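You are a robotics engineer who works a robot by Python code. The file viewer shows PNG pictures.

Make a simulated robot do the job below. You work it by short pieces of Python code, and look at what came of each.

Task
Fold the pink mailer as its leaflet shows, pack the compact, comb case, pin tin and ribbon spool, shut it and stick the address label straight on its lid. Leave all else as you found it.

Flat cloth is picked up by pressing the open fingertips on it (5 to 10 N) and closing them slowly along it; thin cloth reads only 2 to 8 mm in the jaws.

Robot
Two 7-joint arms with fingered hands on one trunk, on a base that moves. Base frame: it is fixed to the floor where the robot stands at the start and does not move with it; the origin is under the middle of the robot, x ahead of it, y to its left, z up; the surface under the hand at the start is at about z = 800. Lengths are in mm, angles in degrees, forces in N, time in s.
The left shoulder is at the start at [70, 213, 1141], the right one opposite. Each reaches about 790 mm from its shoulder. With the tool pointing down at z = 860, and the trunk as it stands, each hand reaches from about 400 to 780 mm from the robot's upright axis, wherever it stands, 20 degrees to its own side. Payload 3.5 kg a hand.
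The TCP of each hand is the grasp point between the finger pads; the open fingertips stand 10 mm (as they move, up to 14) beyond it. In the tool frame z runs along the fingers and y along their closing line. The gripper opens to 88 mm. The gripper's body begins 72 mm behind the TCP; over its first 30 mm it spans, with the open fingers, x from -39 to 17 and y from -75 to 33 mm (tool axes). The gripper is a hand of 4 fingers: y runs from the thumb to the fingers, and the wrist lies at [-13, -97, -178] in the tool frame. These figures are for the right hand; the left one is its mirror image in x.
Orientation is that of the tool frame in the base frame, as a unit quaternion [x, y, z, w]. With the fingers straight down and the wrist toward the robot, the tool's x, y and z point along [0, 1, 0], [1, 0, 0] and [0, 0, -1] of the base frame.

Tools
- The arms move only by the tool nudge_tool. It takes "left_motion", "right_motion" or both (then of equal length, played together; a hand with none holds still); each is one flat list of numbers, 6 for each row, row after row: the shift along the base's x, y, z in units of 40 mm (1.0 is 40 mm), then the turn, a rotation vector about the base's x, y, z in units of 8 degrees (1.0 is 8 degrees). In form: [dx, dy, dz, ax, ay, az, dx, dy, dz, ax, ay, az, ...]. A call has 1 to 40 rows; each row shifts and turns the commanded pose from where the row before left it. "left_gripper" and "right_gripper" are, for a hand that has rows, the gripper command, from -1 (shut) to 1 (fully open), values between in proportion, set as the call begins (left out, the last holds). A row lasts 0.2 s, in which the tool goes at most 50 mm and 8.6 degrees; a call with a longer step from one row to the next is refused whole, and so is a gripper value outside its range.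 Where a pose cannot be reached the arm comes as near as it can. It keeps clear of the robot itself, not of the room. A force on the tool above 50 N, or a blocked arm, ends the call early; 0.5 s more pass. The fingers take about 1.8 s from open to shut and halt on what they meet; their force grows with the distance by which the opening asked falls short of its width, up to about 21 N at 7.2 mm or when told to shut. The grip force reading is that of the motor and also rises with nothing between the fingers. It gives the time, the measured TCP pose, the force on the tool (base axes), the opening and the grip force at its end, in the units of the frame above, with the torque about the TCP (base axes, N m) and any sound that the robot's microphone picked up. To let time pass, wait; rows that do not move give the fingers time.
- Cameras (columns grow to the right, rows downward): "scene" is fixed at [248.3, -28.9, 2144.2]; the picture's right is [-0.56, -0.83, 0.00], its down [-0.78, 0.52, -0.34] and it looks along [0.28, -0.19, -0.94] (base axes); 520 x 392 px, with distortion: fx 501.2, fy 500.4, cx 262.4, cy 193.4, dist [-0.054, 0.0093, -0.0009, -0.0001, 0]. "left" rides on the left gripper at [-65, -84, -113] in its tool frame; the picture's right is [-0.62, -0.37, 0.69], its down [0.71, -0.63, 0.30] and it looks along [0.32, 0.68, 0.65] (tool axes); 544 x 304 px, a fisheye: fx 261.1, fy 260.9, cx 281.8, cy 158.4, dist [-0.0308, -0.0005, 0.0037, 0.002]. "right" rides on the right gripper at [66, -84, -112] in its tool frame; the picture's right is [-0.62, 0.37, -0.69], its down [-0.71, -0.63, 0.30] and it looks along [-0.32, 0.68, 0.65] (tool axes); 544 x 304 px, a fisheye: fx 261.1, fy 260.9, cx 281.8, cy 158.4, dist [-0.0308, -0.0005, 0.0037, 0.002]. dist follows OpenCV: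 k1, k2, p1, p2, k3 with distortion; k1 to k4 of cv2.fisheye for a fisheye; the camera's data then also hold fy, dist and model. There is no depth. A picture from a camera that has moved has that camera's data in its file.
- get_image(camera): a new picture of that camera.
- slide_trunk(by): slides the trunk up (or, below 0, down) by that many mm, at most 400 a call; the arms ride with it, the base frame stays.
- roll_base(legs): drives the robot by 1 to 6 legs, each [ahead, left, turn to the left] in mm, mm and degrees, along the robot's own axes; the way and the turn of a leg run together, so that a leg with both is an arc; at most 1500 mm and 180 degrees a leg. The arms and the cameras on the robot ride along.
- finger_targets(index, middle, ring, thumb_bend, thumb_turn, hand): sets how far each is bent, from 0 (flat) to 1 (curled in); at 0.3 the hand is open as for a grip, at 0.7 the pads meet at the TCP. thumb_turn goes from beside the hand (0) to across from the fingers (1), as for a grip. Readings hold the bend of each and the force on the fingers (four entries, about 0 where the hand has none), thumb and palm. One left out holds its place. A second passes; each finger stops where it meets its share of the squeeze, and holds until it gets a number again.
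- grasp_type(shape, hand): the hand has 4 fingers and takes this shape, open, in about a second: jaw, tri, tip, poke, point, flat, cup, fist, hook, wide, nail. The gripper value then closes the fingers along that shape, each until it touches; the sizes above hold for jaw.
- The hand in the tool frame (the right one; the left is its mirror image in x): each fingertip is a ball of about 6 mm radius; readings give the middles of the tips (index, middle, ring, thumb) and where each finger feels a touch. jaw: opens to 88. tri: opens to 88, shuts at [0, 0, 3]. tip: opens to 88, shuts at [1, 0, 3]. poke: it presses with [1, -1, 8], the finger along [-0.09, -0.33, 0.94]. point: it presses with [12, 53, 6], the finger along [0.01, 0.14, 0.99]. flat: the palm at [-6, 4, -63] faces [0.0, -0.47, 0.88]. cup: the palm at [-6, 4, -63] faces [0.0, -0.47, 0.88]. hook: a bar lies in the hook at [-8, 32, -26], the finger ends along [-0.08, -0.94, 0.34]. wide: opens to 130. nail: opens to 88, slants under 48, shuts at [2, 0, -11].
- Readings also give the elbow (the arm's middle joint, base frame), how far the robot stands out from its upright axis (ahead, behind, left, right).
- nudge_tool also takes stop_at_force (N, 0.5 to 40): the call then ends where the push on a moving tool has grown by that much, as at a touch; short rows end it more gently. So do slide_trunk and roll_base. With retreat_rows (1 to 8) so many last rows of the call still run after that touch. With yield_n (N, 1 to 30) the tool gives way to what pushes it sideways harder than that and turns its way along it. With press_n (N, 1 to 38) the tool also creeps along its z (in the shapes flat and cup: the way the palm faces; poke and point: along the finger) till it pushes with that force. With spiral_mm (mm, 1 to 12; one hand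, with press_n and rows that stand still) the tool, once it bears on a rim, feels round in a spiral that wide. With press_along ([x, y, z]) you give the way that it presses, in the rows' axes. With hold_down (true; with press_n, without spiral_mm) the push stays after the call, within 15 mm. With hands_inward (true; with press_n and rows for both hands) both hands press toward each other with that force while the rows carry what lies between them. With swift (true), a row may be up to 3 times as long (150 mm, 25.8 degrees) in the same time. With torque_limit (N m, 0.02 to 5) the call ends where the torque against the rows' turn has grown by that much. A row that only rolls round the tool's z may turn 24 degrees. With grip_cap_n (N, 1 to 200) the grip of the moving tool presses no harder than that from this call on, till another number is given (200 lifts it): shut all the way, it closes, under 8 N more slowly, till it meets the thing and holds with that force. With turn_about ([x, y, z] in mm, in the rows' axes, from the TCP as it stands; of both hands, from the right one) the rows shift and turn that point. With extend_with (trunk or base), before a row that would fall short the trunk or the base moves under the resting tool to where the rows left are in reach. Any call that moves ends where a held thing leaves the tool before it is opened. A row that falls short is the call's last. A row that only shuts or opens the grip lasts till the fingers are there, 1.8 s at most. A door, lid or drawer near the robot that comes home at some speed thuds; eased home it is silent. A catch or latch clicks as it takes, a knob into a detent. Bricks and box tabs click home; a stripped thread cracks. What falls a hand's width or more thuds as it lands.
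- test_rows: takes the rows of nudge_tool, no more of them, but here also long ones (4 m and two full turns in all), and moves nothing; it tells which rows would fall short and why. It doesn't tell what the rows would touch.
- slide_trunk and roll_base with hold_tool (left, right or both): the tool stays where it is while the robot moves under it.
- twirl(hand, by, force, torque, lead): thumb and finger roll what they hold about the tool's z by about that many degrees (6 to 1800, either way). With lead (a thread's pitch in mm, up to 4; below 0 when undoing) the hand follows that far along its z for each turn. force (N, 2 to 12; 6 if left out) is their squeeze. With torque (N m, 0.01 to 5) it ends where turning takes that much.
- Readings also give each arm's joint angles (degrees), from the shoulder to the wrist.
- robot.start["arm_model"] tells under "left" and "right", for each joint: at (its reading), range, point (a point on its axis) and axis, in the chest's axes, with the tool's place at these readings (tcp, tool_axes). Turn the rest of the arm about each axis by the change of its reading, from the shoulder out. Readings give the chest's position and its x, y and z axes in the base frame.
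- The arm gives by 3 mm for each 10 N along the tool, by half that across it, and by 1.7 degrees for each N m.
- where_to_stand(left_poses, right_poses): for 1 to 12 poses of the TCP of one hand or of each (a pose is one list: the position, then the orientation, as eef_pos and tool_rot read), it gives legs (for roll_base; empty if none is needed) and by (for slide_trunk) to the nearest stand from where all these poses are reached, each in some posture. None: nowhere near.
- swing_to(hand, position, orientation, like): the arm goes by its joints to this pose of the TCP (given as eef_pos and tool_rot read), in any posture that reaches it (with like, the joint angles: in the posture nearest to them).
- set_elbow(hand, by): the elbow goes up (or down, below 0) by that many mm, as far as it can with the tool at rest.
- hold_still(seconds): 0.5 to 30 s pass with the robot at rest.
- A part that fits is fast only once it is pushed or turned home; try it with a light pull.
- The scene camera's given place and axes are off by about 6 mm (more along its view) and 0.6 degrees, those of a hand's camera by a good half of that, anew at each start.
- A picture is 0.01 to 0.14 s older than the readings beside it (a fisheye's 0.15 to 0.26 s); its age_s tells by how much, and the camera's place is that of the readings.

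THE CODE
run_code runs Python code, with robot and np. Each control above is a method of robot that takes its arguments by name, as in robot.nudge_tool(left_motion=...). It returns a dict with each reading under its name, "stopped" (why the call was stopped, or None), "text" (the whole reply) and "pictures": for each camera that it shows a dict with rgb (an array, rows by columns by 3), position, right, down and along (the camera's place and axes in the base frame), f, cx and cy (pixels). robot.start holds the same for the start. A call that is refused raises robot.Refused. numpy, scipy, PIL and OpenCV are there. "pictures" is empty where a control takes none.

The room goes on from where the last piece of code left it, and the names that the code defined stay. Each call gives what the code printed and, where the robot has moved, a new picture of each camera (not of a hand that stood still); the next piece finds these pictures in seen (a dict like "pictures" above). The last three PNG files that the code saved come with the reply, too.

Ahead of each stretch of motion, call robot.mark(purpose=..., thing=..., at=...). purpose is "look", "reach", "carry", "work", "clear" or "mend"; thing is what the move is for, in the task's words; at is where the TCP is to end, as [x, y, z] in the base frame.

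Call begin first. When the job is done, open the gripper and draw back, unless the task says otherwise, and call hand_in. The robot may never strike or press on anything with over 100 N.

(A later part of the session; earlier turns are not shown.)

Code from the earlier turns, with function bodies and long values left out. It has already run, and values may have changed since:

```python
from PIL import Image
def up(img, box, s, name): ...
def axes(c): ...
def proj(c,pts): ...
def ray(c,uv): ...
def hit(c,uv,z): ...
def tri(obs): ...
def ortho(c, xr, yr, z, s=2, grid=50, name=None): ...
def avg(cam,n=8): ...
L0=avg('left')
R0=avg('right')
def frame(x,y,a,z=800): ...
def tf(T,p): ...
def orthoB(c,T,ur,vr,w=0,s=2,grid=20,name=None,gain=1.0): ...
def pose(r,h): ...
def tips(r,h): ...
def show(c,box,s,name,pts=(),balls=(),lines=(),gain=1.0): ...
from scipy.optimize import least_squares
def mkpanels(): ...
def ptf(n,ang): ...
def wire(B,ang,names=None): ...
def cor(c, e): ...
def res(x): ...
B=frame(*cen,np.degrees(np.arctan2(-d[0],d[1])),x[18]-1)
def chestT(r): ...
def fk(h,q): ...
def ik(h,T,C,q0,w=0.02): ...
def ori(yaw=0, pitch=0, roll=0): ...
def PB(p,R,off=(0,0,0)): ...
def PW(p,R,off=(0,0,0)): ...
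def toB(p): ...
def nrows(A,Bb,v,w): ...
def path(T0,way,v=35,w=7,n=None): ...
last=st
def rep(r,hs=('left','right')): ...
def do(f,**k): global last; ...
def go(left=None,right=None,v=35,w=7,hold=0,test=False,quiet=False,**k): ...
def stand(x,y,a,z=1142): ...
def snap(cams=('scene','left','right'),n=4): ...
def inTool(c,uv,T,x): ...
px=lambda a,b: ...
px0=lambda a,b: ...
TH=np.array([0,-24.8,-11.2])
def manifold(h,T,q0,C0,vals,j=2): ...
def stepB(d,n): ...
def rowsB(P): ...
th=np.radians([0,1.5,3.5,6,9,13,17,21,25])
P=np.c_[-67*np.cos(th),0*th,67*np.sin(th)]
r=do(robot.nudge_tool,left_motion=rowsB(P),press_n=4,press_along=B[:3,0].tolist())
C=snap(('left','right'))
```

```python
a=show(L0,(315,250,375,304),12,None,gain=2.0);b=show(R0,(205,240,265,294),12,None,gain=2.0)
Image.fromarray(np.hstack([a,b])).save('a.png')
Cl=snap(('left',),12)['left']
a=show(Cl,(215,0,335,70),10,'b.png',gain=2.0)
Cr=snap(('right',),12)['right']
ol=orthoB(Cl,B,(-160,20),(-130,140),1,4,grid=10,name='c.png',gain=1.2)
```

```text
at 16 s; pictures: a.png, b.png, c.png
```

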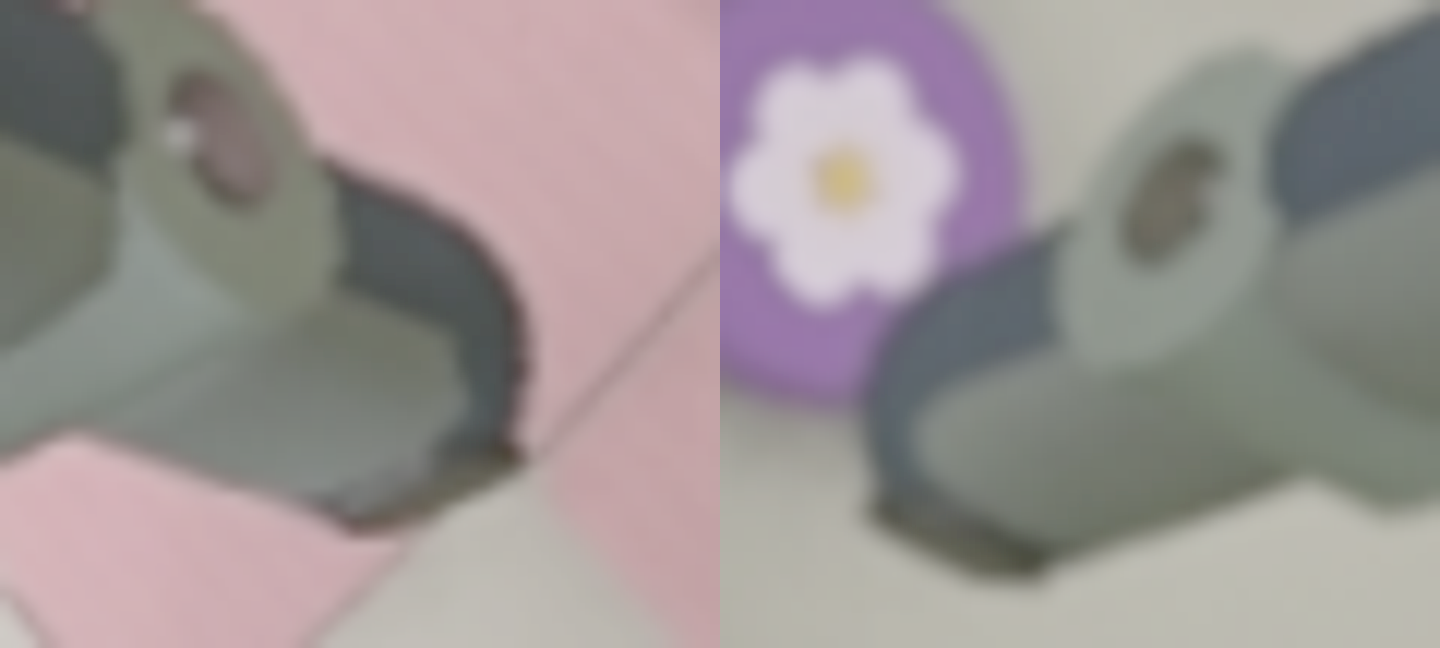

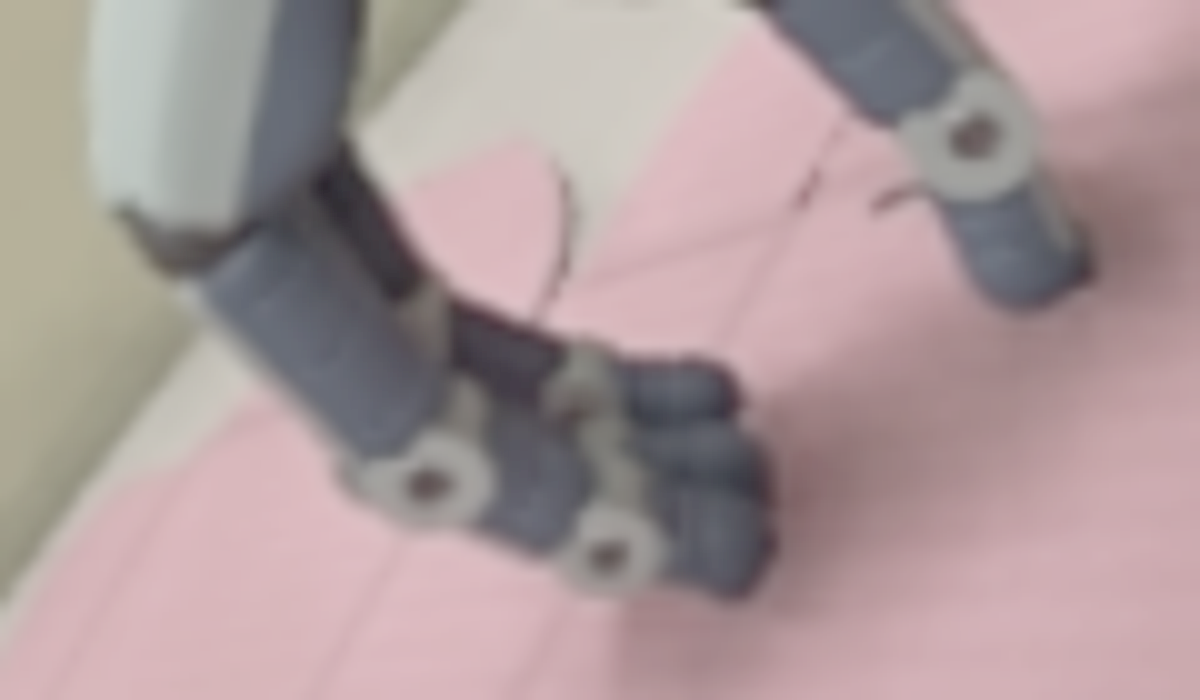

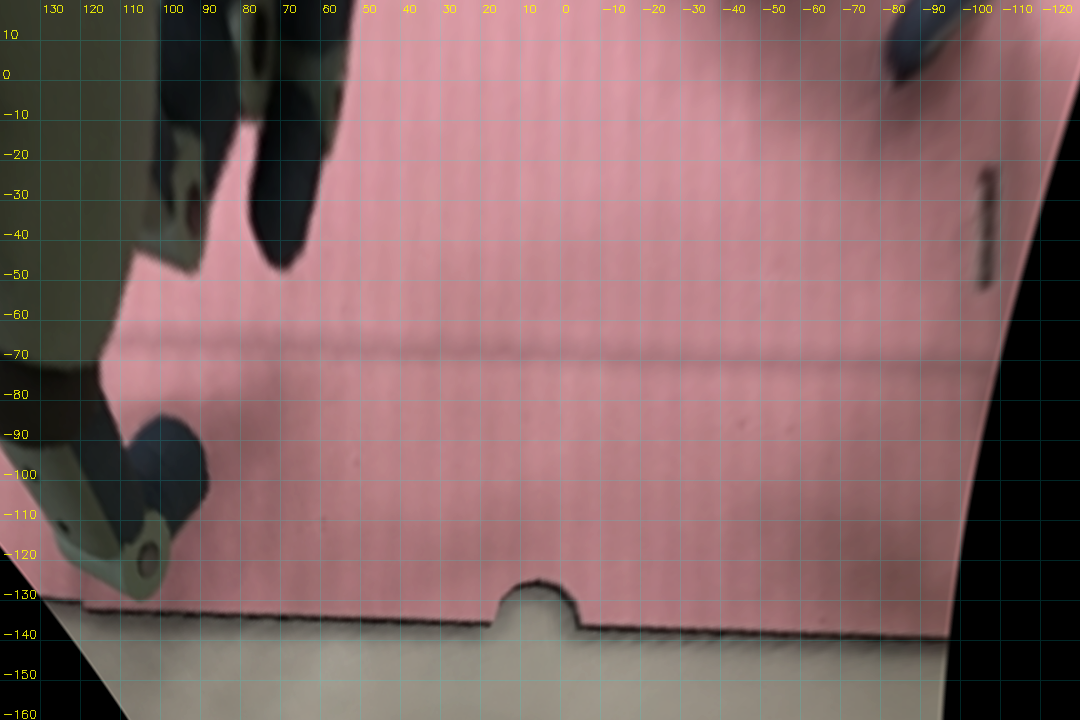

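```python
robot.mark(purpose='mend',thing='pink mailer front wall',at=PB((-134,85,6),ori(-18,9,0),TH)[:3,3].round().tolist())
W=[PB((-146,87,22),ori(-21,8,0),TH),PB((-148,86,7),ori(-18,9,0),TH)]
go(left=W,v=15,test=True)
go(left=W,v=15)
r=do(robot.nudge_tool,left_motion=[0]*6*5,press_n=5,press_along=[0,0,-1]);rep(r,['left'])
```

```text
3 left hand would fall short: row 3 (row 3: the arm would meet the robot's body; short by 12.0 mm and 2.0 degrees; another posture of the arm reaches the last pose; with extend_with the robot looks for a place from which the rows are in reach)
left fingertips at the last pose, as now bent (base frame): [[546.0, -78.0, 817.0], [515.0, -66.0, 840.0], [513.0, -53.0, 847.0], [500.0, -73.0, 810.0]]
t 16.9 stopped: None
left W [526.4 -74.1 811.4] B [-121.1   79.1    9.1] ypr [-20.5   8.1  -0.3] F [1.0, -0.3, 0.5] open 35.2 ff [0.1, 0.0, 0.0, 0.0, 0.0, 0.1]
   tipsB [[-100.6, 70.6, 23.7], [-127.2, 89.9, 46.8], [-125.5, 103.1, 53.6], [-144.1, 87.8, 17.9]] q [104.8, -22.8, 50.7, 127.3, 80.5, 47.7, 53.4] elb [499.5, 27.3, 1191.4]
  > left hand out of reach, approached as far as the arm can: row 3 (row 3: the arm would meet the robot's body; short by 10.0 mm and 2.0 degrees)
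  > right_touch: [[8.8, 23.3, 10.0], -, -, -]
t 18.4 stopped: None
left W [527.8 -73.8 804.5] B [-119.7   79.1    2.2] ypr [-20.5   8.1  -0.3] F [0.7, -0.4, -0.1] open 35.2 ff [0.1, 0.1, 0.0, 0.0, 0.0, 0.1]
   tipsB [[-99.2, 70.6, 16.8], [-125.8, 89.9, 39.9], [-124.0, 103.1, 46.7], [-142.7, 87.8, 11.0]] q [103.3, -23.3, 49.1, 126.0, 79.7, 48.8, 52.9] elb [497.0, 25.9, 1185.2]
  > left_mean force: [-0.1, 0.04, -0.15]
  > right_mean force: [3.2, 1.72, 13.38]
  > right_touch: [[7.9, 23.7, 9.8], -, -, -]
at 18 s; pictures: scene, left
```

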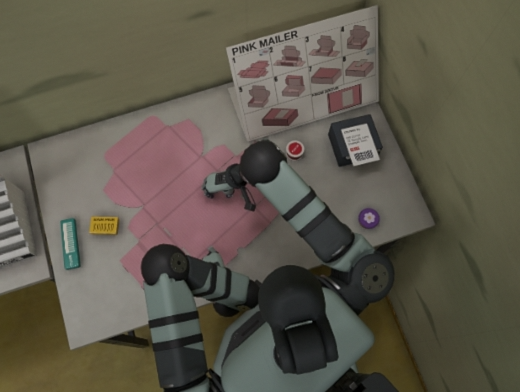

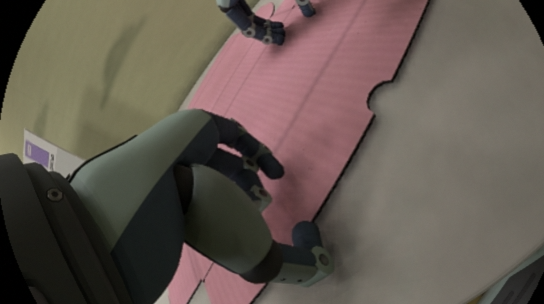

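```python
def mk(left=None,right=None,v=35,w=7,hold=0):
    W={h:(x if isinstance(x,list) else [x]) for h,x in(('left',left),('right',right)) if x is not None}
    n=max(len(path(pose(last,h),W[h],v,w)) for h in W)
    return {h+'_motion':np.r_[path(pose(last,h),W[h],v,w,n),np.zeros((hold,6))].ravel().round(5).tolist() for h in W},list(W),n
def go(left=None,right=None,v=35,w=7,hold=0,test=False,quiet=False,force=False,**k):
    a,hs,n=mk(left,right,v,w,hold)
    t=robot.test_rows(**a)['text']
    if test: print(n,t.split('\n')[0] if 'every row' in t else t);return
    if 'every row is in reach' not in t and not force: raise RuntimeError(t)
    r=do(robot.nudge_tool,**a,**k)
    if not quiet: rep(r,hs)
    return r
go(left=PB((-146,88,6),ori(-27,8,0),TH),v=5,w=4)
r=do(robot.nudge_tool,left_motion=[0]*6*5,press_n=5,press_along=[0,0,-1]);rep(r,['left'])
```

```text
t 19.3 stopped: None
left W [525.  -78.3 799.9] B [-123.4   75.3   -2.4] ypr [-26.7   8.4   0.3] F [1.0, 0.6, -0.5] open 35.2 ff [0.1, 0.1, 0.0, 0.1, 0.0, 0.0]
   tipsB [[-104.0, 64.6, 12.3], [-128.7, 86.4, 35.3], [-125.6, 99.3, 42.2], [-145.4, 86.4, 6.3]] q [102.2, -20.6, 47.9, 126.1, 74.3, 54.0, 42.1] elb [500.3, 39.0, 1184.9]
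  > right_touch: [[8.6, 24.0, 10.5], -, -, -]
t 20.7 stopped: None
left W [523.9 -78.1 797.8] B [-124.4   75.7   -4.5] ypr [-26.7   8.2   0.3] F [1.2, 0.8, 7.5] open 35.3 ff [0.1, 0.1, 0.0, 0.0, 7.4, 0.0]
   tipsB [[-105.0, 65.0, 10.1], [-129.6, 86.8, 33.3], [-126.5, 99.7, 40.2], [-146.4, 86.8, 4.3]] q [101.8, -20.5, 47.6, 125.7, 73.8, 54.2, 41.5] elb [505.9, 40.1, 1183.7]
  > left_mean force: [0.12, 0.23, 4.32]
  > left_touch: [-, -, -, [2.2, -25.0, -5.5]]
  > right_mean force: [3.96, 1.82, 14.15]
  > right_touch: [[8.2, 23.1, 9.9], -, -, -]
at 21 s; pictures: scene, left
```

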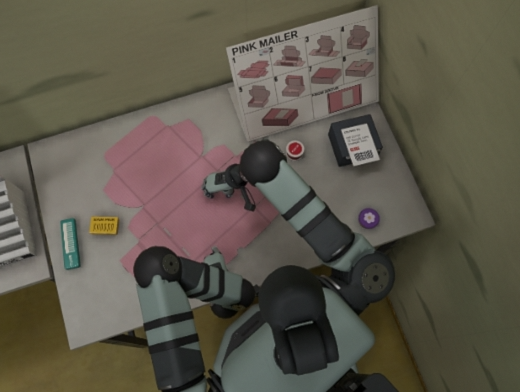

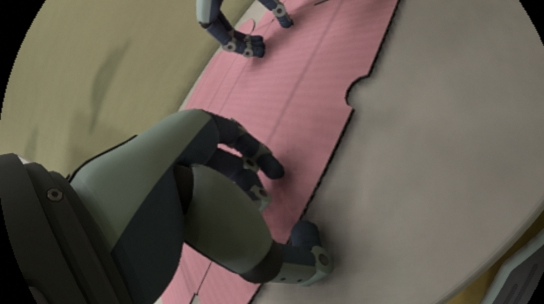

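```python
r=do(robot.finger_targets,index=0.9,hand='left');print(r['left_fingertips'],r['left_bend'],r['left_shape'])
TH=np.array(r['left_fingertips'][3])
p=toB(tips(last,'left')[3])
go(left=PB((-145,87,p[2]+0.5),ori(-24,-3,0),TH),v=5,w=3,hold=2,press_n=4,press_along=[0,0,-1])
print(last['left_fingertips'])
```

```text
[[-5.5, -1.1, -22.4], [7.8, -4.1, -38.7], [20.7, -6.1, -45.9], [-1.5, -23.2, -11.9]] [0.82, 0.93, 0.95, 0.42, 1.0] fingers
t 23.6 stopped: None
left W [524.4 -74.1 795.2] B [-123.1   79.5   -7.1] ypr [-24.3  -2.9  -0.1] F [1.3, -0.8, 3.3] open 9.7 ff [0.0, 0.1, 0.0, 0.0, 3.3, 0.1]
   tipsB [[-136.1, 80.6, 26.2], [-121.8, 87.6, 31.7], [-118.0, 100.0, 39.0], [-146.2, 87.7, 4.3]] q [104.4, -10.9, 52.1, 123.2, 60.0, 40.6, 21.8] elb [513.6, 87.1, 1198.4]
  > left_mean force: [0.65, -0.33, 2.42]
  > left_touch: [-, -, -, [2.2, -20.9, -3.9]]
  > right_mean force: [3.37, 1.42, 14.24]
  > right_touch: [[7.5, 22.7, 10.0], [-5.9, 21.1, 10.0], -, -]
[[-4.4, -14.0, -32.6], [7.8, -4.1, -38.7], [20.7, -6.1, -45.9], [-2.1, -25.0, -10.1]]
at 24 s; pictures: scene, left
```

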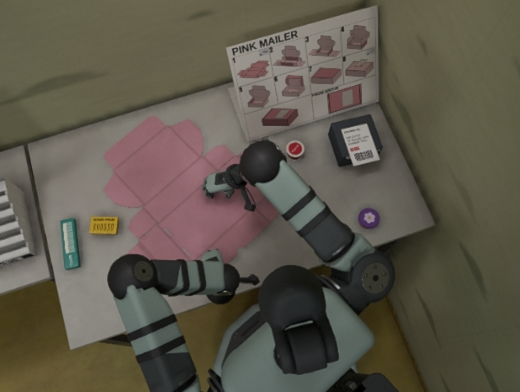

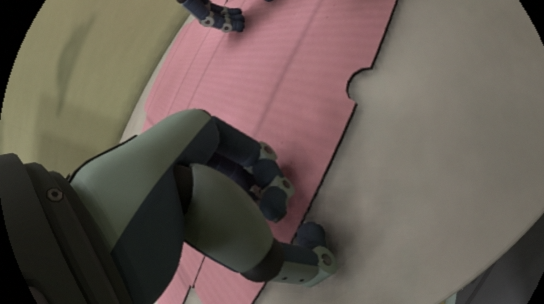

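```python
TH=np.array([-0.3,-24.8,-11.2])
robot.mark(purpose='work',thing='pink mailer front wall',at=PB((-132,87,4),ori(-24,-3,0),TH)[:3,3].round().tolist())
r=do(robot.nudge_tool,left_motion=stepB((14,0,0),7)+[0]*12,press_n=4,press_along=[0,0,-1]);rep(r)
C=snap(('left',),8)
show(C['left'],(240,150,380,304),6,'a.png',gain=1.6)
orthoB(C['left'],B,(-160,20),(-130,140),1,4,grid=10,name='b.png',gain=1.2);
```

```text
t 25.6 stopped: None
left W [534.4 -72.9 796.2] B [-113.1   78.5   -6.1] ypr [-24.2  -3.2  -0.2] F [-4.2, -1.1, 6.3] open 11.5 ff [0.0, 0.0, 0.1, 0.1, 9.8, 0.1]
   tipsB [[-125.9, 79.6, 27.3], [-111.6, 86.5, 32.7], [-107.7, 99.0, 40.0], [-139.0, 87.1, 4.8]] q [104.8, -8.6, 51.6, 121.7, 56.7, 39.5, 16.9] elb [512.5, 97.0, 1201.0]
right W [ 690.8 -185.2  813.3] B [ 15.4 -64.9  11. ] ypr [40.1 -0.9 -0.3] F [3.3, 1.0, 14.4] open 34.2 ff [14.0, 0.6, 0.0, 0.1, 0.0, 0.1]
   tipsB [[29.2, -47.3, 7.6], [38.8, -57.5, 8.3], [47.6, -67.8, 10.9], [-2.9, -79.6, 9.4]] q [116.8, -6.3, -18.8, 105.1, -44.8, 14.1, -44.1] elb [548.0, -234.7, 1253.9]
  > left_mean force: [-5.08, -1.2, 5.69]
  > left_touch: [-, -, -, [-1.0, -23.4, -3.7]]
  > right_mean force: [2.9, 1.21, 14.19]
  > right_touch: [[8.6, 23.9, 10.4], [-5.2, 21.1, 11.1], -, -]
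at 26 s; pictures: scene, left, a.png, b.png
```

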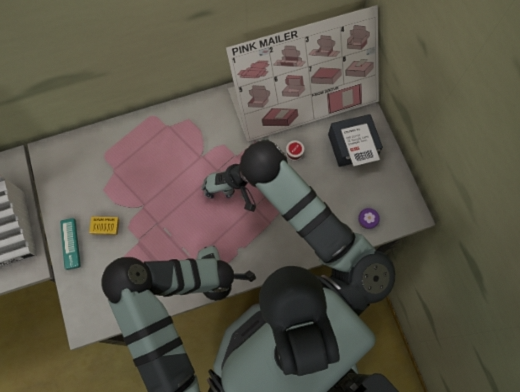

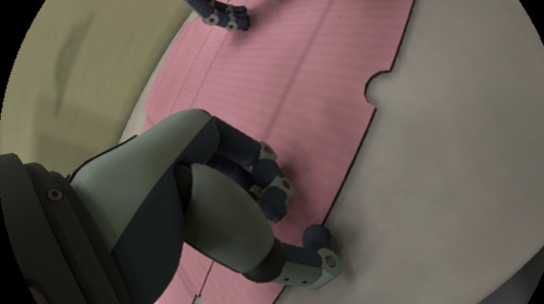

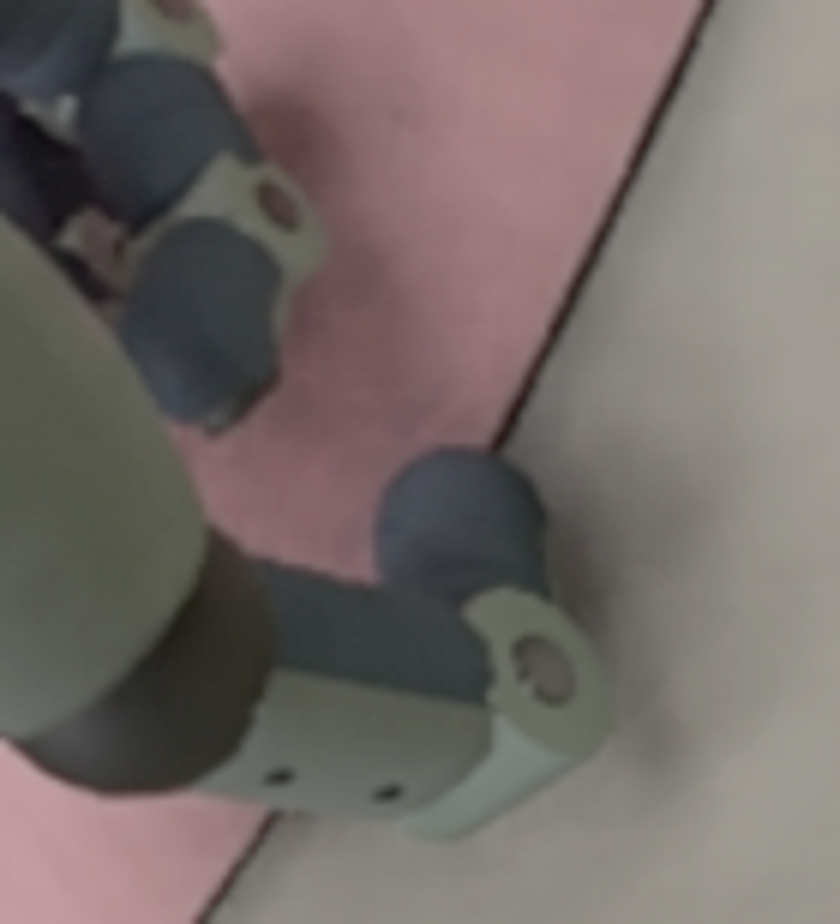

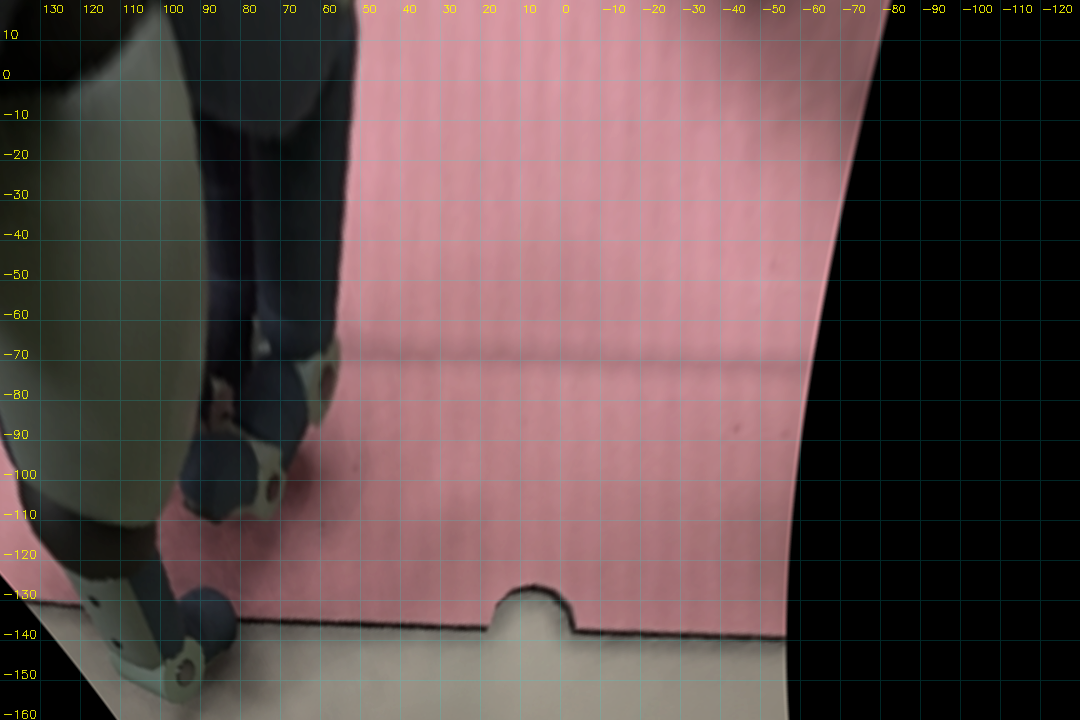

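```python
r=do(robot.nudge_tool,left_motion=stepB((6,0,0),4)+[0]*12,press_n=3,press_along=[0,0,-1]);rep(r)
print(r['left_fingertips'])
C=snap(('left',),8)
show(C['left'],(240,150,380,304),6,'a.png',gain=1.6)
orthoB(C['left'],B,(-160,20),(-130,140),1,4,grid=10,name='b.png',gain=1.2);
```

```text
t 27.0 stopped: None
left W [539.8 -69.5 797. ] B [-107.1   80.7   -5.3] ypr [-24.3  -3.3  -0.3] F [-6.7, 0.5, 2.5] open 13.1 ff [0.1, 0.0, 0.1, 0.1, 15.9, 0.1]
   tipsB [[-119.8, 81.8, 28.1], [-105.5, 88.7, 33.5], [-101.6, 101.1, 40.8], [-134.4, 88.7, 5.6]] q [105.1, -7.7, 51.4, 121.2, 55.5, 39.0, 15.0] elb [514.0, 104.0, 1207.2]
right W [ 690.9 -185.3  813.2] B [ 15.5 -65.1  10.9] ypr [40.1 -0.9 -0.2] F [2.2, 1.4, 14.9] open 33.9 ff [13.8, 0.3, 0.0, 0.1, 0.0, 0.0]
   tipsB [[29.3, -47.4, 7.5], [38.9, -57.7, 8.2], [47.6, -67.9, 10.7], [-2.9, -79.7, 9.3]] q [116.8, -6.3, -18.8, 105.1, -44.7, 14.1, -44.1] elb [548.0, -234.7, 1253.9]
  > left_mean force: [-7.54, -0.03, 3.77]
  > left_touch: [-, -, -, [-0.5, -26.5, -3.2]]
  > right_mean force: [2.97, 1.05, 13.88]
  > right_touch: [[7.8, 23.3, 10.1], [-6.1, 21.0, 9.5], -, -]
[[-4.4, -14.0, -32.6], [7.8, -4.1, -38.7], [20.7, -6.1, -45.9], [-4.0, -28.8, -9.2]]
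at 27 s; pictures: scene, left, a.png, b.png
```

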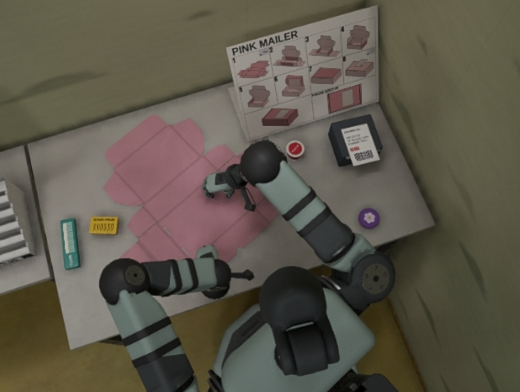

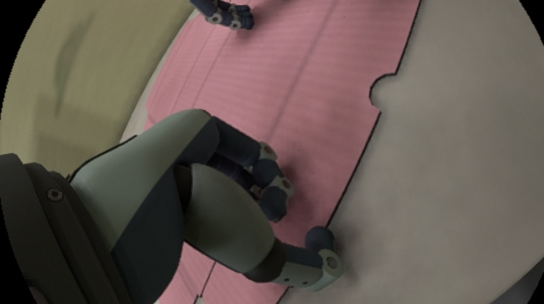

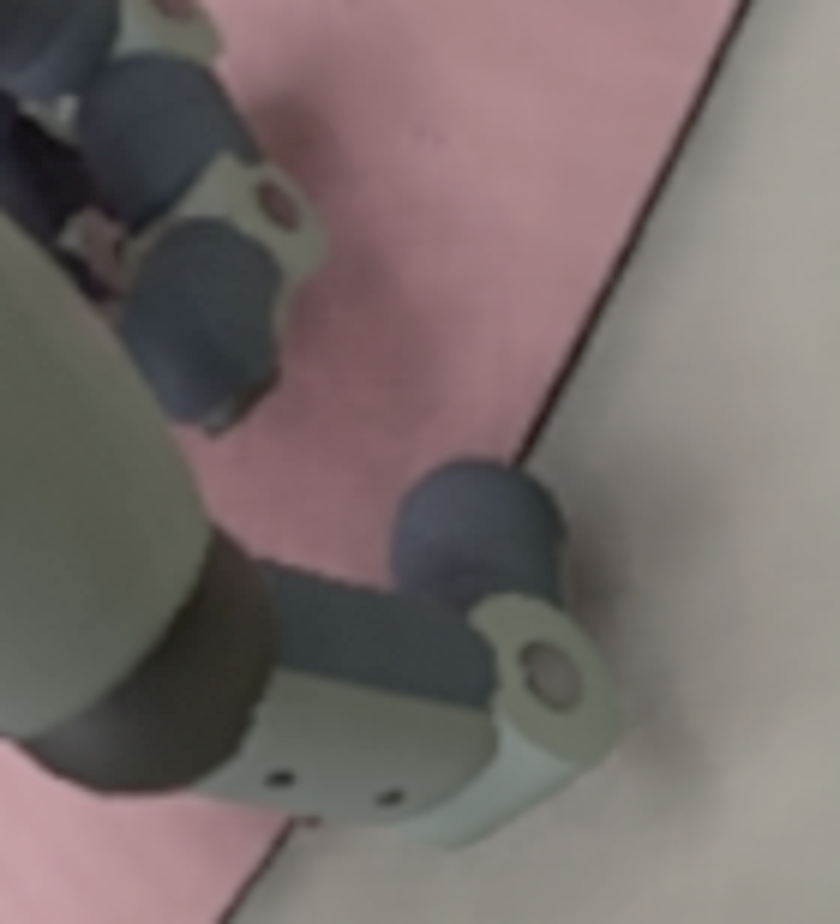

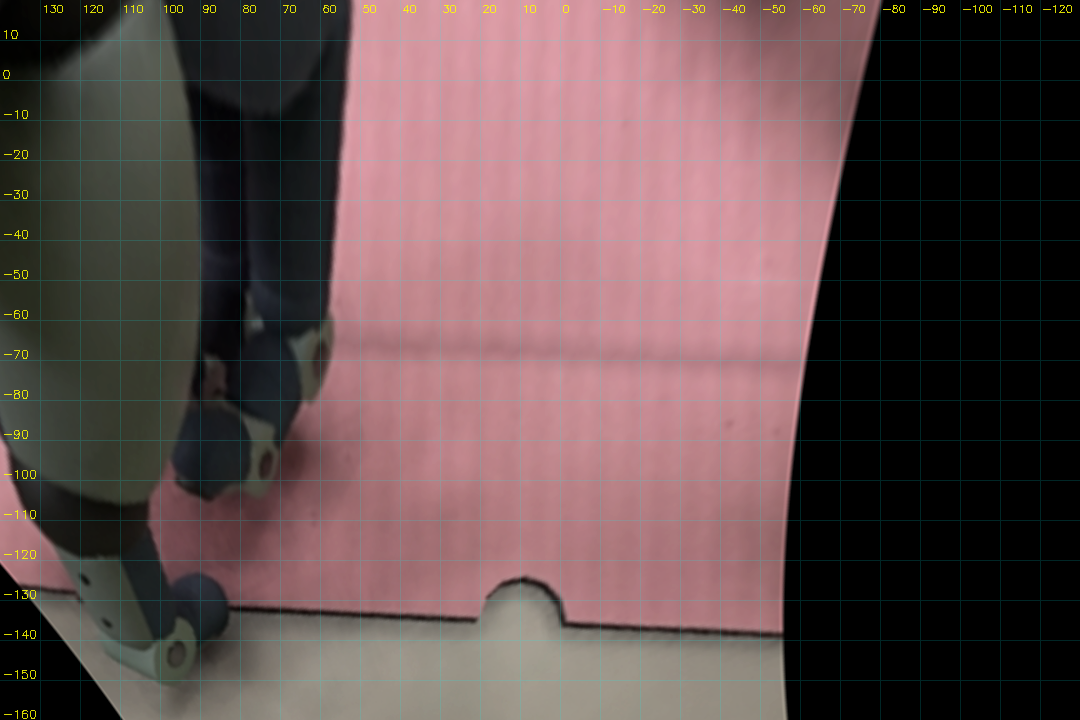

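```python
th=np.radians([0,1,2.5,4.5,7,10,13,16])
P=np.c_[-67*np.cos(th),0*th,67*np.sin(th)]
r=do(robot.nudge_tool,left_motion=rowsB(P)+[0]*12);rep(r)
print(r['left_fingertips'])
C=snap(('left',),8)
show(C['left'],(240,150,380,304),6,'a.png',gain=1.6)
orthoB(C['left'],B,(-160,20),(-130,140),1,4,grid=10,name='b.png',gain=1.2);
```

```text
t 29.0 stopped: None
left W [542.9 -70.4 814. ] B [-104.2   79.1   11.7] ypr [-24.3  -3.   -0.1] F [-3.9, 1.9, -2.0] open 13.4 ff [0.0, 0.0, 0.0, 0.0, 6.8, 0.0]
   tipsB [[-117.2, 80.2, 45.0], [-102.9, 87.1, 50.6], [-99.0, 99.5, 57.8], [-131.2, 89.1, 21.3]] q [107.9, -6.9, 53.1, 122.7, 56.4, 37.0, 15.7] elb [511.2, 105.6, 1215.1]
right W [ 690.7 -185.3  813.4] B [ 15.3 -65.   11.1] ypr [40.3 -1.  -0.2] F [1.3, -0.4, 15.0] open 33.3 ff [7.8, 6.6, 0.0, 0.1, 0.1, 0.1]
   tipsB [[29.0, -47.3, 7.7], [38.7, -58.1, 8.1], [47.5, -67.7, 10.9], [-3.0, -79.7, 9.5]] q [117.0, -6.4, -18.8, 105.4, -44.7, 14.2, -44.2] elb [549.6, -234.3, 1256.5]
  > left_mean force: [-3.97, 1.77, -2.87]
  > left_touch: [-, -, -, [0.8, -26.3, -2.0]]
  > right_mean force: [2.3, -0.05, 15.25]
  > right_touch: [[7.4, 23.3, 9.9], [-6.7, 20.8, 10.2], -, -]
[[-4.4, -14.0, -32.6], [7.8, -4.1, -38.7], [20.7, -6.1, -45.9], [-2.0, -29.2, -8.1]]
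at 29 s; pictures: scene, left, a.png, b.png
```

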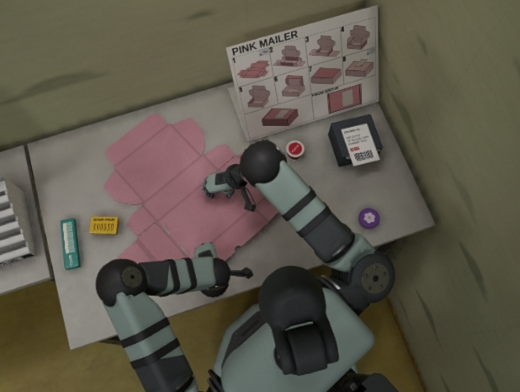

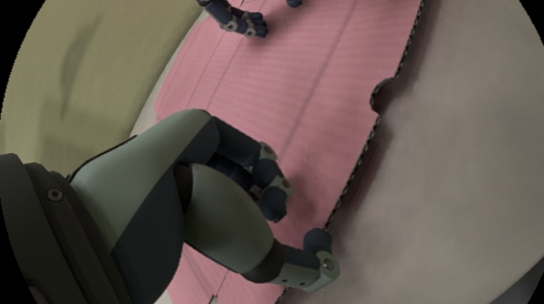

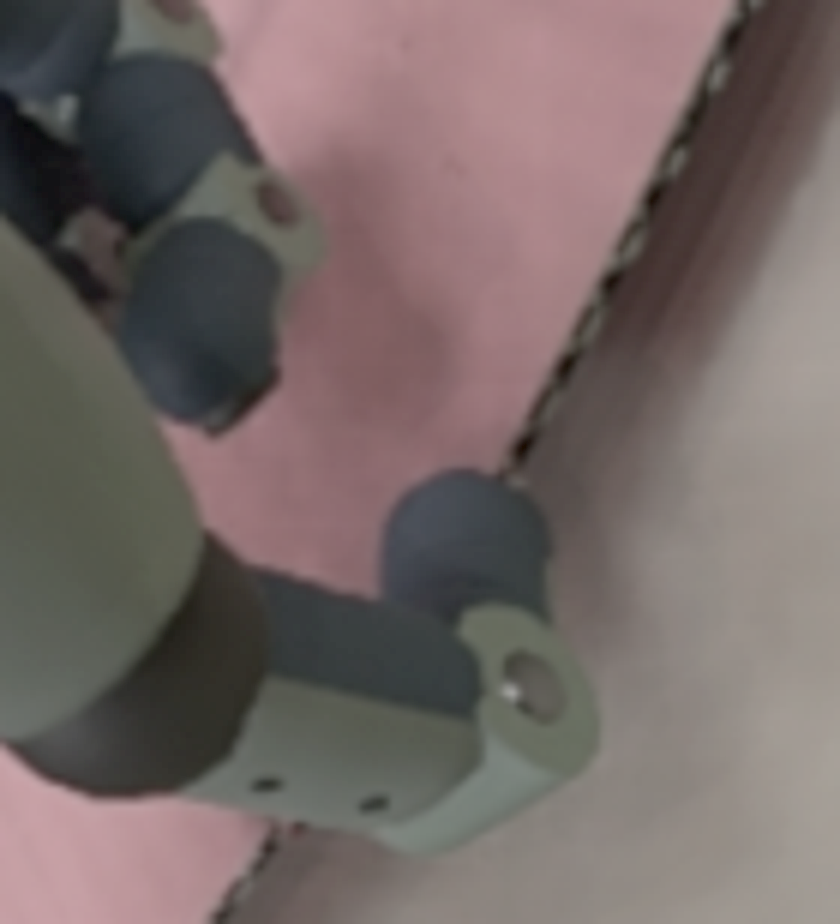

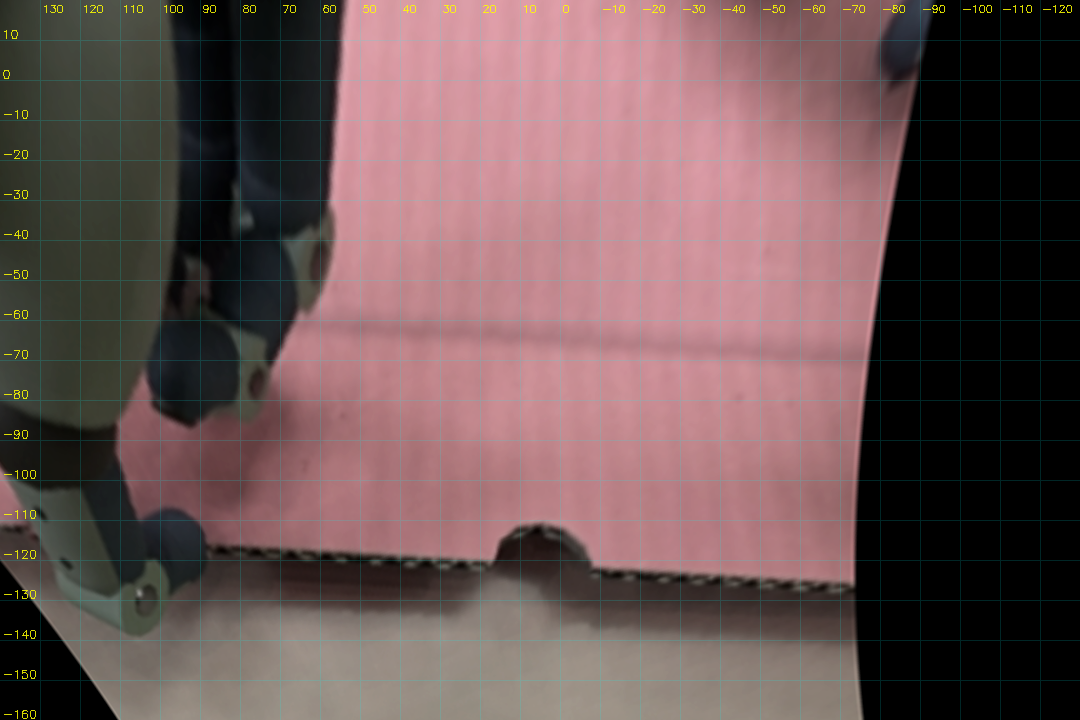

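```python
r=do(robot.nudge_tool,right_motion=[0]*6*3,press_n=22,hold_down=True)
NAIL=TH+[0,4.3,6.3]
Hu=-64.5
W=[PB((Hu-R*np.cos(np.radians(a)),88,R*np.sin(np.radians(a))),ori(-24,-3,0),NAIL) for a,R in[(25,61),(35,61.5),(45,62),(55,62.5),(65,63),(75,63),(85,63),(95,63)]]
robot.mark(purpose='work',thing='pink mailer front wall',at=W[-1][:3,3].round().tolist())
go(left=W,v=8,hold=2);rep(last,['right'])
C=snap()
show(C['left'],(150,0,500,304),3,'a.png',gain=1.4)
show(C['scene'],(90,110,300,310),5,'b.png',lines=wire(B,{'front':90}),gain=1.3);
```

```text
t 33.0 stopped: None
left W [606.7 -56.1 860.7] B [-38.8  79.3  58.4] ypr [-23.9  -3.2  -0.2] F [-3.3, -1.9, 4.9] open 11.1 ff [0.0, 0.0, 0.1, 0.0, 5.4, 0.0]
   tipsB [[-51.7, 80.3, 91.8], [-37.4, 87.3, 97.2], [-33.6, 99.7, 104.5], [-64.8, 86.7, 69.8]] q [114.4, 2.5, 54.8, 116.2, 49.4, 25.4, -0.2] elb [498.3, 152.9, 1252.6]
  > left_mean force: [-3.53, -1.08, 5.33]
  > left_touch: [-, -, -, [-2.0, -23.5, -5.8]]
  > right_mean force: [1.2, -0.69, 21.83]
  > right_touch: [[7.9, 24.3, 9.9], [-6.7, 20.6, 10.2], -, -]
t 33.0 stopped: None
right W [ 690.7 -185.3  813.2] B [ 15.3 -65.   10.9] ypr [40.2 -0.3 -0.1] F [1.2, 0.1, 20.9] open 34.0 ff [19.4, 1.6, 0.0, 0.0, 0.1, 0.1]
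   tipsB [[29.9, -45.5, 8.1], [38.5, -57.2, 8.0], [47.5, -67.8, 10.9], [-3.0, -79.7, 9.0]] q [116.6, -6.0, -18.8, 105.0, -45.1, 14.4, -44.5] elb [550.6, -236.6, 1254.0]
  > left_mean force: [-3.53, -1.08, 5.33]
  > left_touch: [-, -, -, [-2.0, -23.5, -5.8]]
  > right_mean force: [1.2, -0.69, 21.83]
  > right_touch: [[7.9, 24.3, 9.9], [-6.7, 20.6, 10.2], -, -]
at 33 s; pictures: scene, left, a.png, b.png
```

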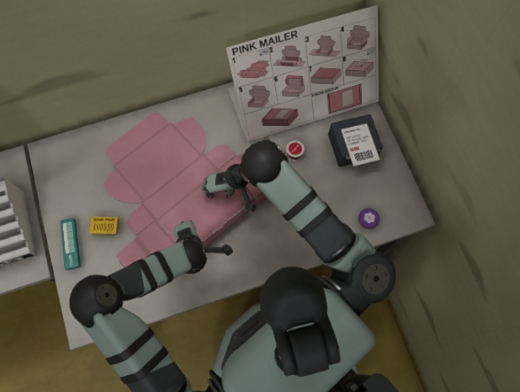

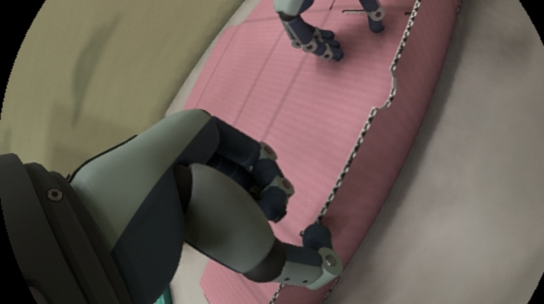

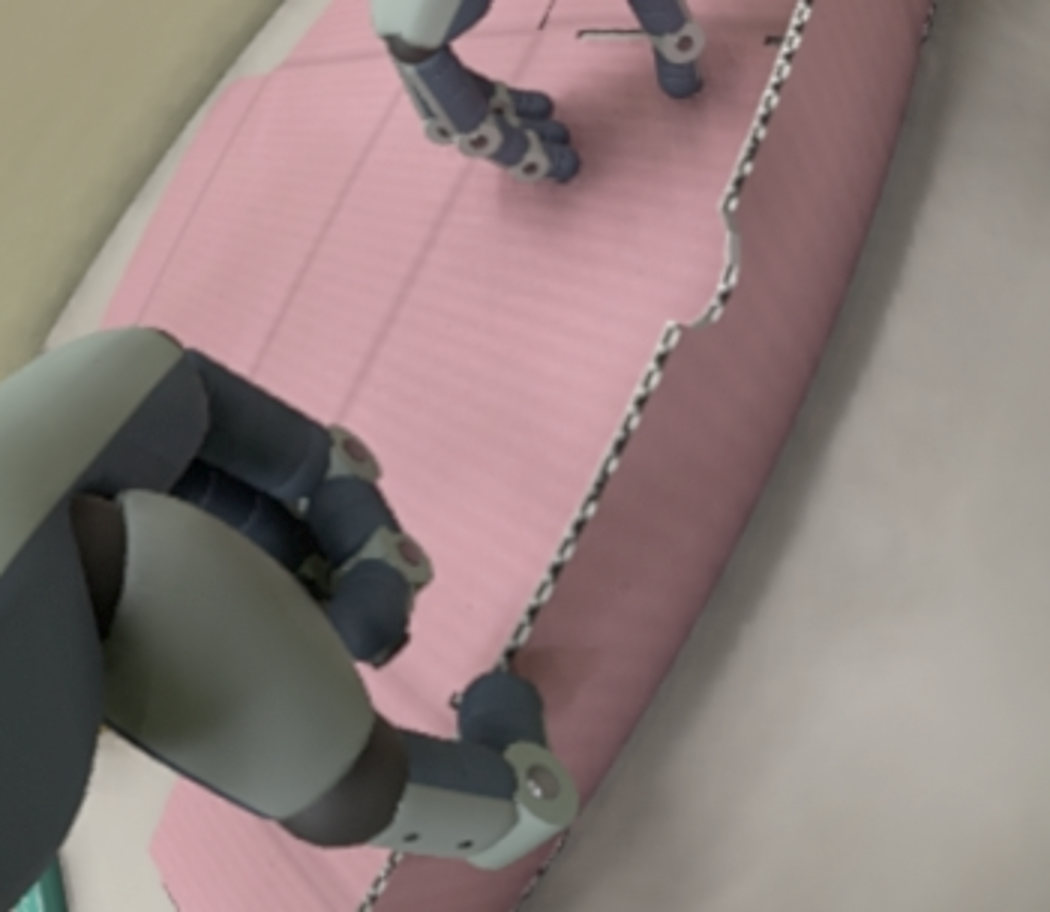

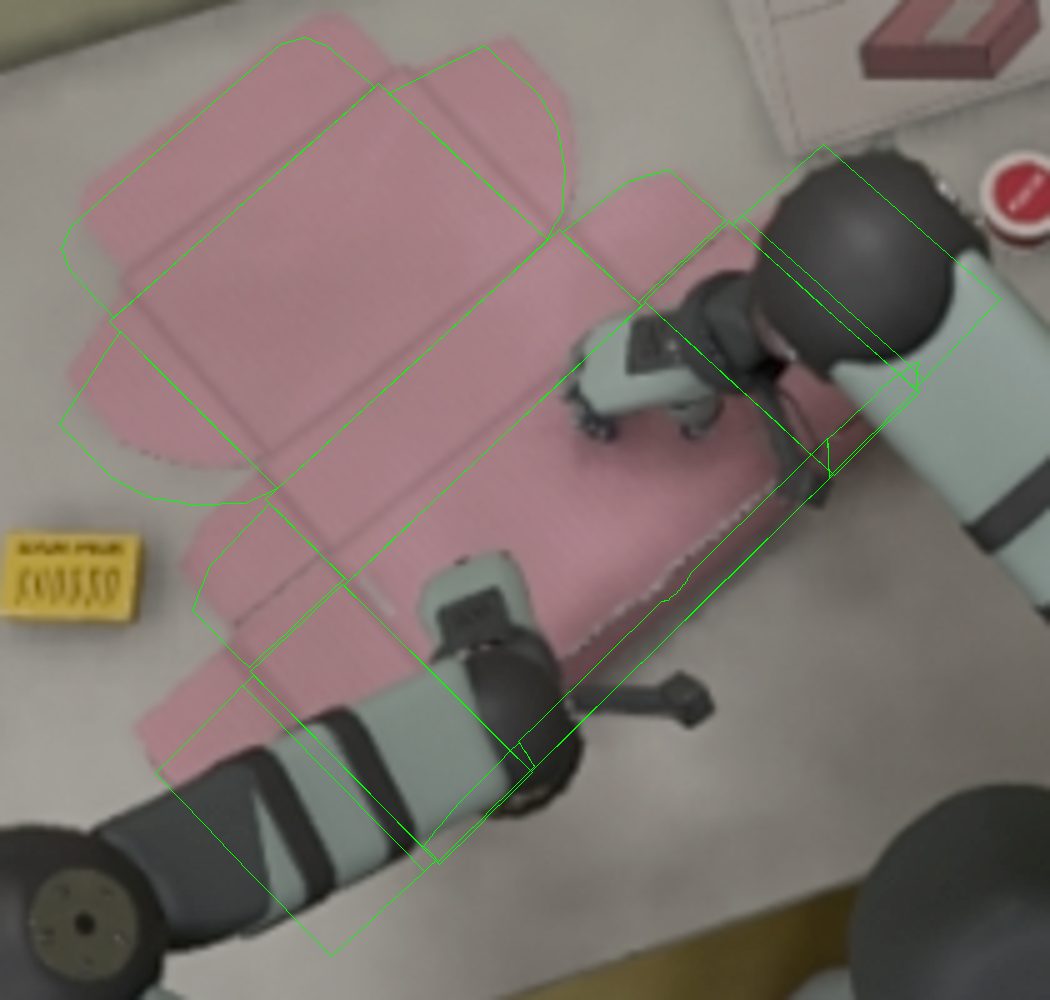

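```python
k=0.988
PAN={n:(p[0],None if p[1] is None else (p[1][0]*k,p[1][1]*k),p[2],[(u*k,v*k) for u,v in p[3]]) for n,p in mkpanels().items()}
def PX(box,s): return lambda a,b:np.array([(a+.5)/s-.5+box[0],(b+.5)/s-.5+box[1]])
def Bxy(B): return [B[0,3],B[1,3],np.degrees(np.arctan2(B[1,0],B[0,0]))]
def fit(obs,ang,free=(),pose_free=True,zb=802.0):
    # obs: (camera, pixel, panel, flat point (unscaled model coords)) ; a pair of flat points means 'somewhere on that line'
    b0=Bxy(B)
    def f(x):
        Bn=frame(*(x[:3] if pose_free else b0),zb);a={**ang,**dict(zip(free,x[3:]))};r=[]
        for c,uv,n,p in obs:
            T=Bn@ptf(n,a);p=np.array(p,float)*k
            if p.ndim==1: r+=list(proj(c,tf(T,[*p,1]))-uv)
            else:
                A,Bq=tf(T,[*p[0],1])-c['position'],tf(T,[*p[1],1])-c['position'];nn=np.cross(A,Bq);r.append(ray(c,uv)@nn/np.linalg.norm(nn)*c['f'])
        return np.r_[r,0.002*(x[:3]-b0),0.002*(x[3:]-[ang.get(n,0) for n in free])]
    s=least_squares(f,np.r_[b0,[ang.get(n,0) for n in free]])
    a={**ang,**dict(zip(free,s.x[3:].round(1).tolist()))}
    print('pose',s.x[:3].round(1),{n:a[n] for n in free},'res',s.fun[:-len(s.x)].round(1))
    return frame(*(s.x[:3] if pose_free else b0),zb),a
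ps=PX((90,110),5);pl=PX((150,0),3);S,Lc=C['scene'],C['left']
obs=[(S,ps(130,287),'lid',(289,105)),(S,ps(258,458),'lid',(143.5,105)),(S,ps(333,553),'base',(75,115)),(S,ps(134,730),'siL',(70.5,259.5)),(S,ps(66,378),'dfL',(262,166)),(S,ps(508,36),'dfR',(262,-166)),
(Lc,pl(668,322),'front',(-144.5,11)),(Lc,pl(722,207),'front',(-144.5,-11)),(Lc,pl(510,645),'front',[(-144.5,0),(-144.5,100)]),(Lc,pl(797,5),'front',[(-144.5,0),(-144.5,100)]),(Lc,pl(405,280),'base',[(75,0),(75,100)])]
B,ANG=fit(obs,{'front':90},['front'])
show(Lc,(150,0,500,304),3,'a.png',lines=wire(B,ANG),gain=1.4)
rep(last)
```

```text
pose [ 672.2 -120.3    8.3] {'front': 87.9} res [-2.2 -1.   2.5 -0.1 -0.5  0.3 -0.8 -0.3 -0.8  0.3 -0.4 -0.2  0.9 -0.4
 -0.7  0.4 -0.5  0.4  1.2]
t 33.0 stopped: None
left W [606.7 -56.1 860.7] B [-55.5  73.1  58.7] ypr [-19.8  -3.2  -0.2] F [-3.3, -1.9, 4.9] open 11.1 ff [0.0, 0.0, 0.1, 0.0, 5.4, 0.0]
   tipsB [[-68.4, 73.1, 92.1], [-54.6, 81.1, 97.5], [-51.8, 93.8, 104.8], [-81.9, 78.5, 70.1]] q [114.4, 2.5, 54.8, 116.2, 49.4, 25.4, -0.2] elb [498.3, 152.9, 1252.6]
right W [ 690.7 -185.3  813.2] B [  8.9 -67.   11.2] ypr [44.3 -0.3 -0.1] F [1.2, 0.1, 20.9] open 34.0 ff [19.4, 1.6, 0.0, 0.0, 0.1, 0.1]
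   tipsB [[22.1, -46.4, 8.4], [31.5, -57.5, 8.3], [41.2, -67.4, 11.2], [-8.3, -82.9, 9.3]] q [116.6, -6.0, -18.8, 105.0, -45.1, 14.4, -44.5] elb [550.6, -236.6, 1254.0]
  > left_mean force: [-3.53, -1.08, 5.33]
  > left_touch: [-, -, -, [-2.0, -23.5, -5.8]]
  > right_mean force: [1.2, -0.69, 21.83]
  > right_touch: [[7.9, 24.3, 9.9], [-6.7, 20.6, 10.2], -, -]
at 33 s; pictures: a.png
```

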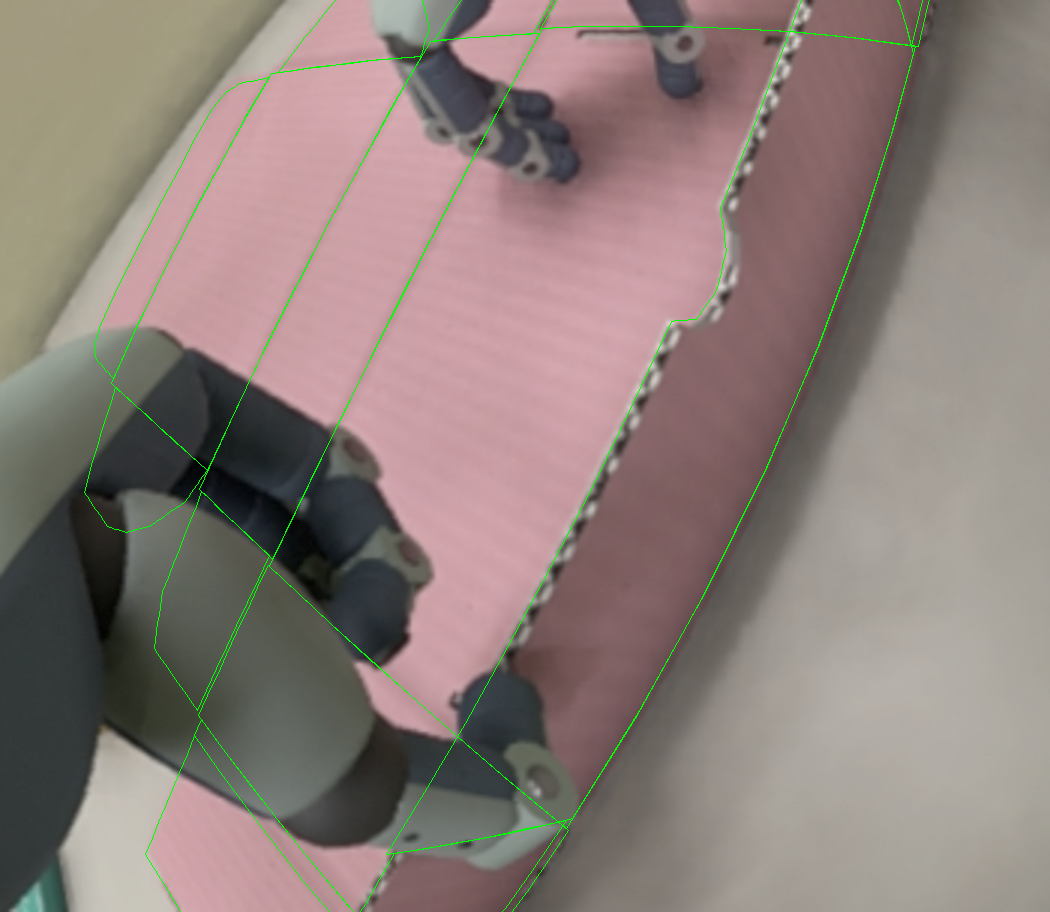

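```python
Hu=-74.1
def arcF(al,v=79): return [PB((Hu-R*np.cos(np.radians(a)),v,1+R*np.sin(np.radians(a))),ori(-20,-3,0),NAIL) for a,R in al]
go(left=arcF([(100,63),(110,62.5),(120,62)]),v=9,hold=2)
Ca=snap(('left','right'))
go(left=arcF([(110,64),(100,66),(88,68),(76,70)]),v=14,hold=2)
C=snap()
show(Ca['left'],(150,0,500,304),3,'a.png',gain=1.4,lines=wire(B,{'front':118}))
show(C['left'],(150,0,500,304),3,'b.png',gain=1.4,lines=wire(B,{'front':90}));
```

```text
t 34.7 stopped: None
left W [637.6 -50.5 849.4] B [-24.1  74.1  47.4] ypr [-19.9  -2.7   0.1] F [-3.4, 0.5, 2.9] open 11.9 ff [0.0, 0.0, 0.0, 0.0, 4.0, 0.1]
   tipsB [[-37.4, 74.1, 80.6], [-23.6, 82.1, 86.3], [-20.8, 94.8, 93.6], [-49.5, 80.9, 59.2]] q [111.6, 3.5, 53.3, 109.3, 46.1, 24.3, -7.7] elb [503.8, 157.0, 1235.1]
  > left_mean force: [-2.77, -0.57, 3.47]
  > left_touch: [-, -, -, [1.7, -24.6, -2.0]]
  > right_mean force: [2.38, 0.57, 21.99]
  > right_touch: [[7.4, 24.0, 9.4], [-6.7, 21.0, 9.1], -, -]
t 36.6 stopped: None
left W [592.  -59.8 866.2] B [-70.6  71.5  64.2] ypr [-19.9  -2.9   0. ] F [-0.6, 0.0, -0.1] open 11.5 ff [0.0, 0.0, 0.0, 0.1, 0.0, 0.0]
   tipsB [[-83.7, 71.6, 97.5], [-69.9, 79.6, 103.1], [-67.1, 92.2, 110.4], [-97.1, 78.7, 76.0]] q [115.5, 1.4, 56.4, 119.5, 52.3, 26.4, 4.2] elb [496.9, 146.5, 1259.7]
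  > left_mean force: [-0.32, 0.15, 0.02]
  > right_mean force: [1.73, -0.32, 22.38]
  > right_touch: [[8.2, 22.9, 10.3], [-6.4, 22.5, 9.2], -, -]
at 37 s; pictures: scene, left, a.png, b.png
```

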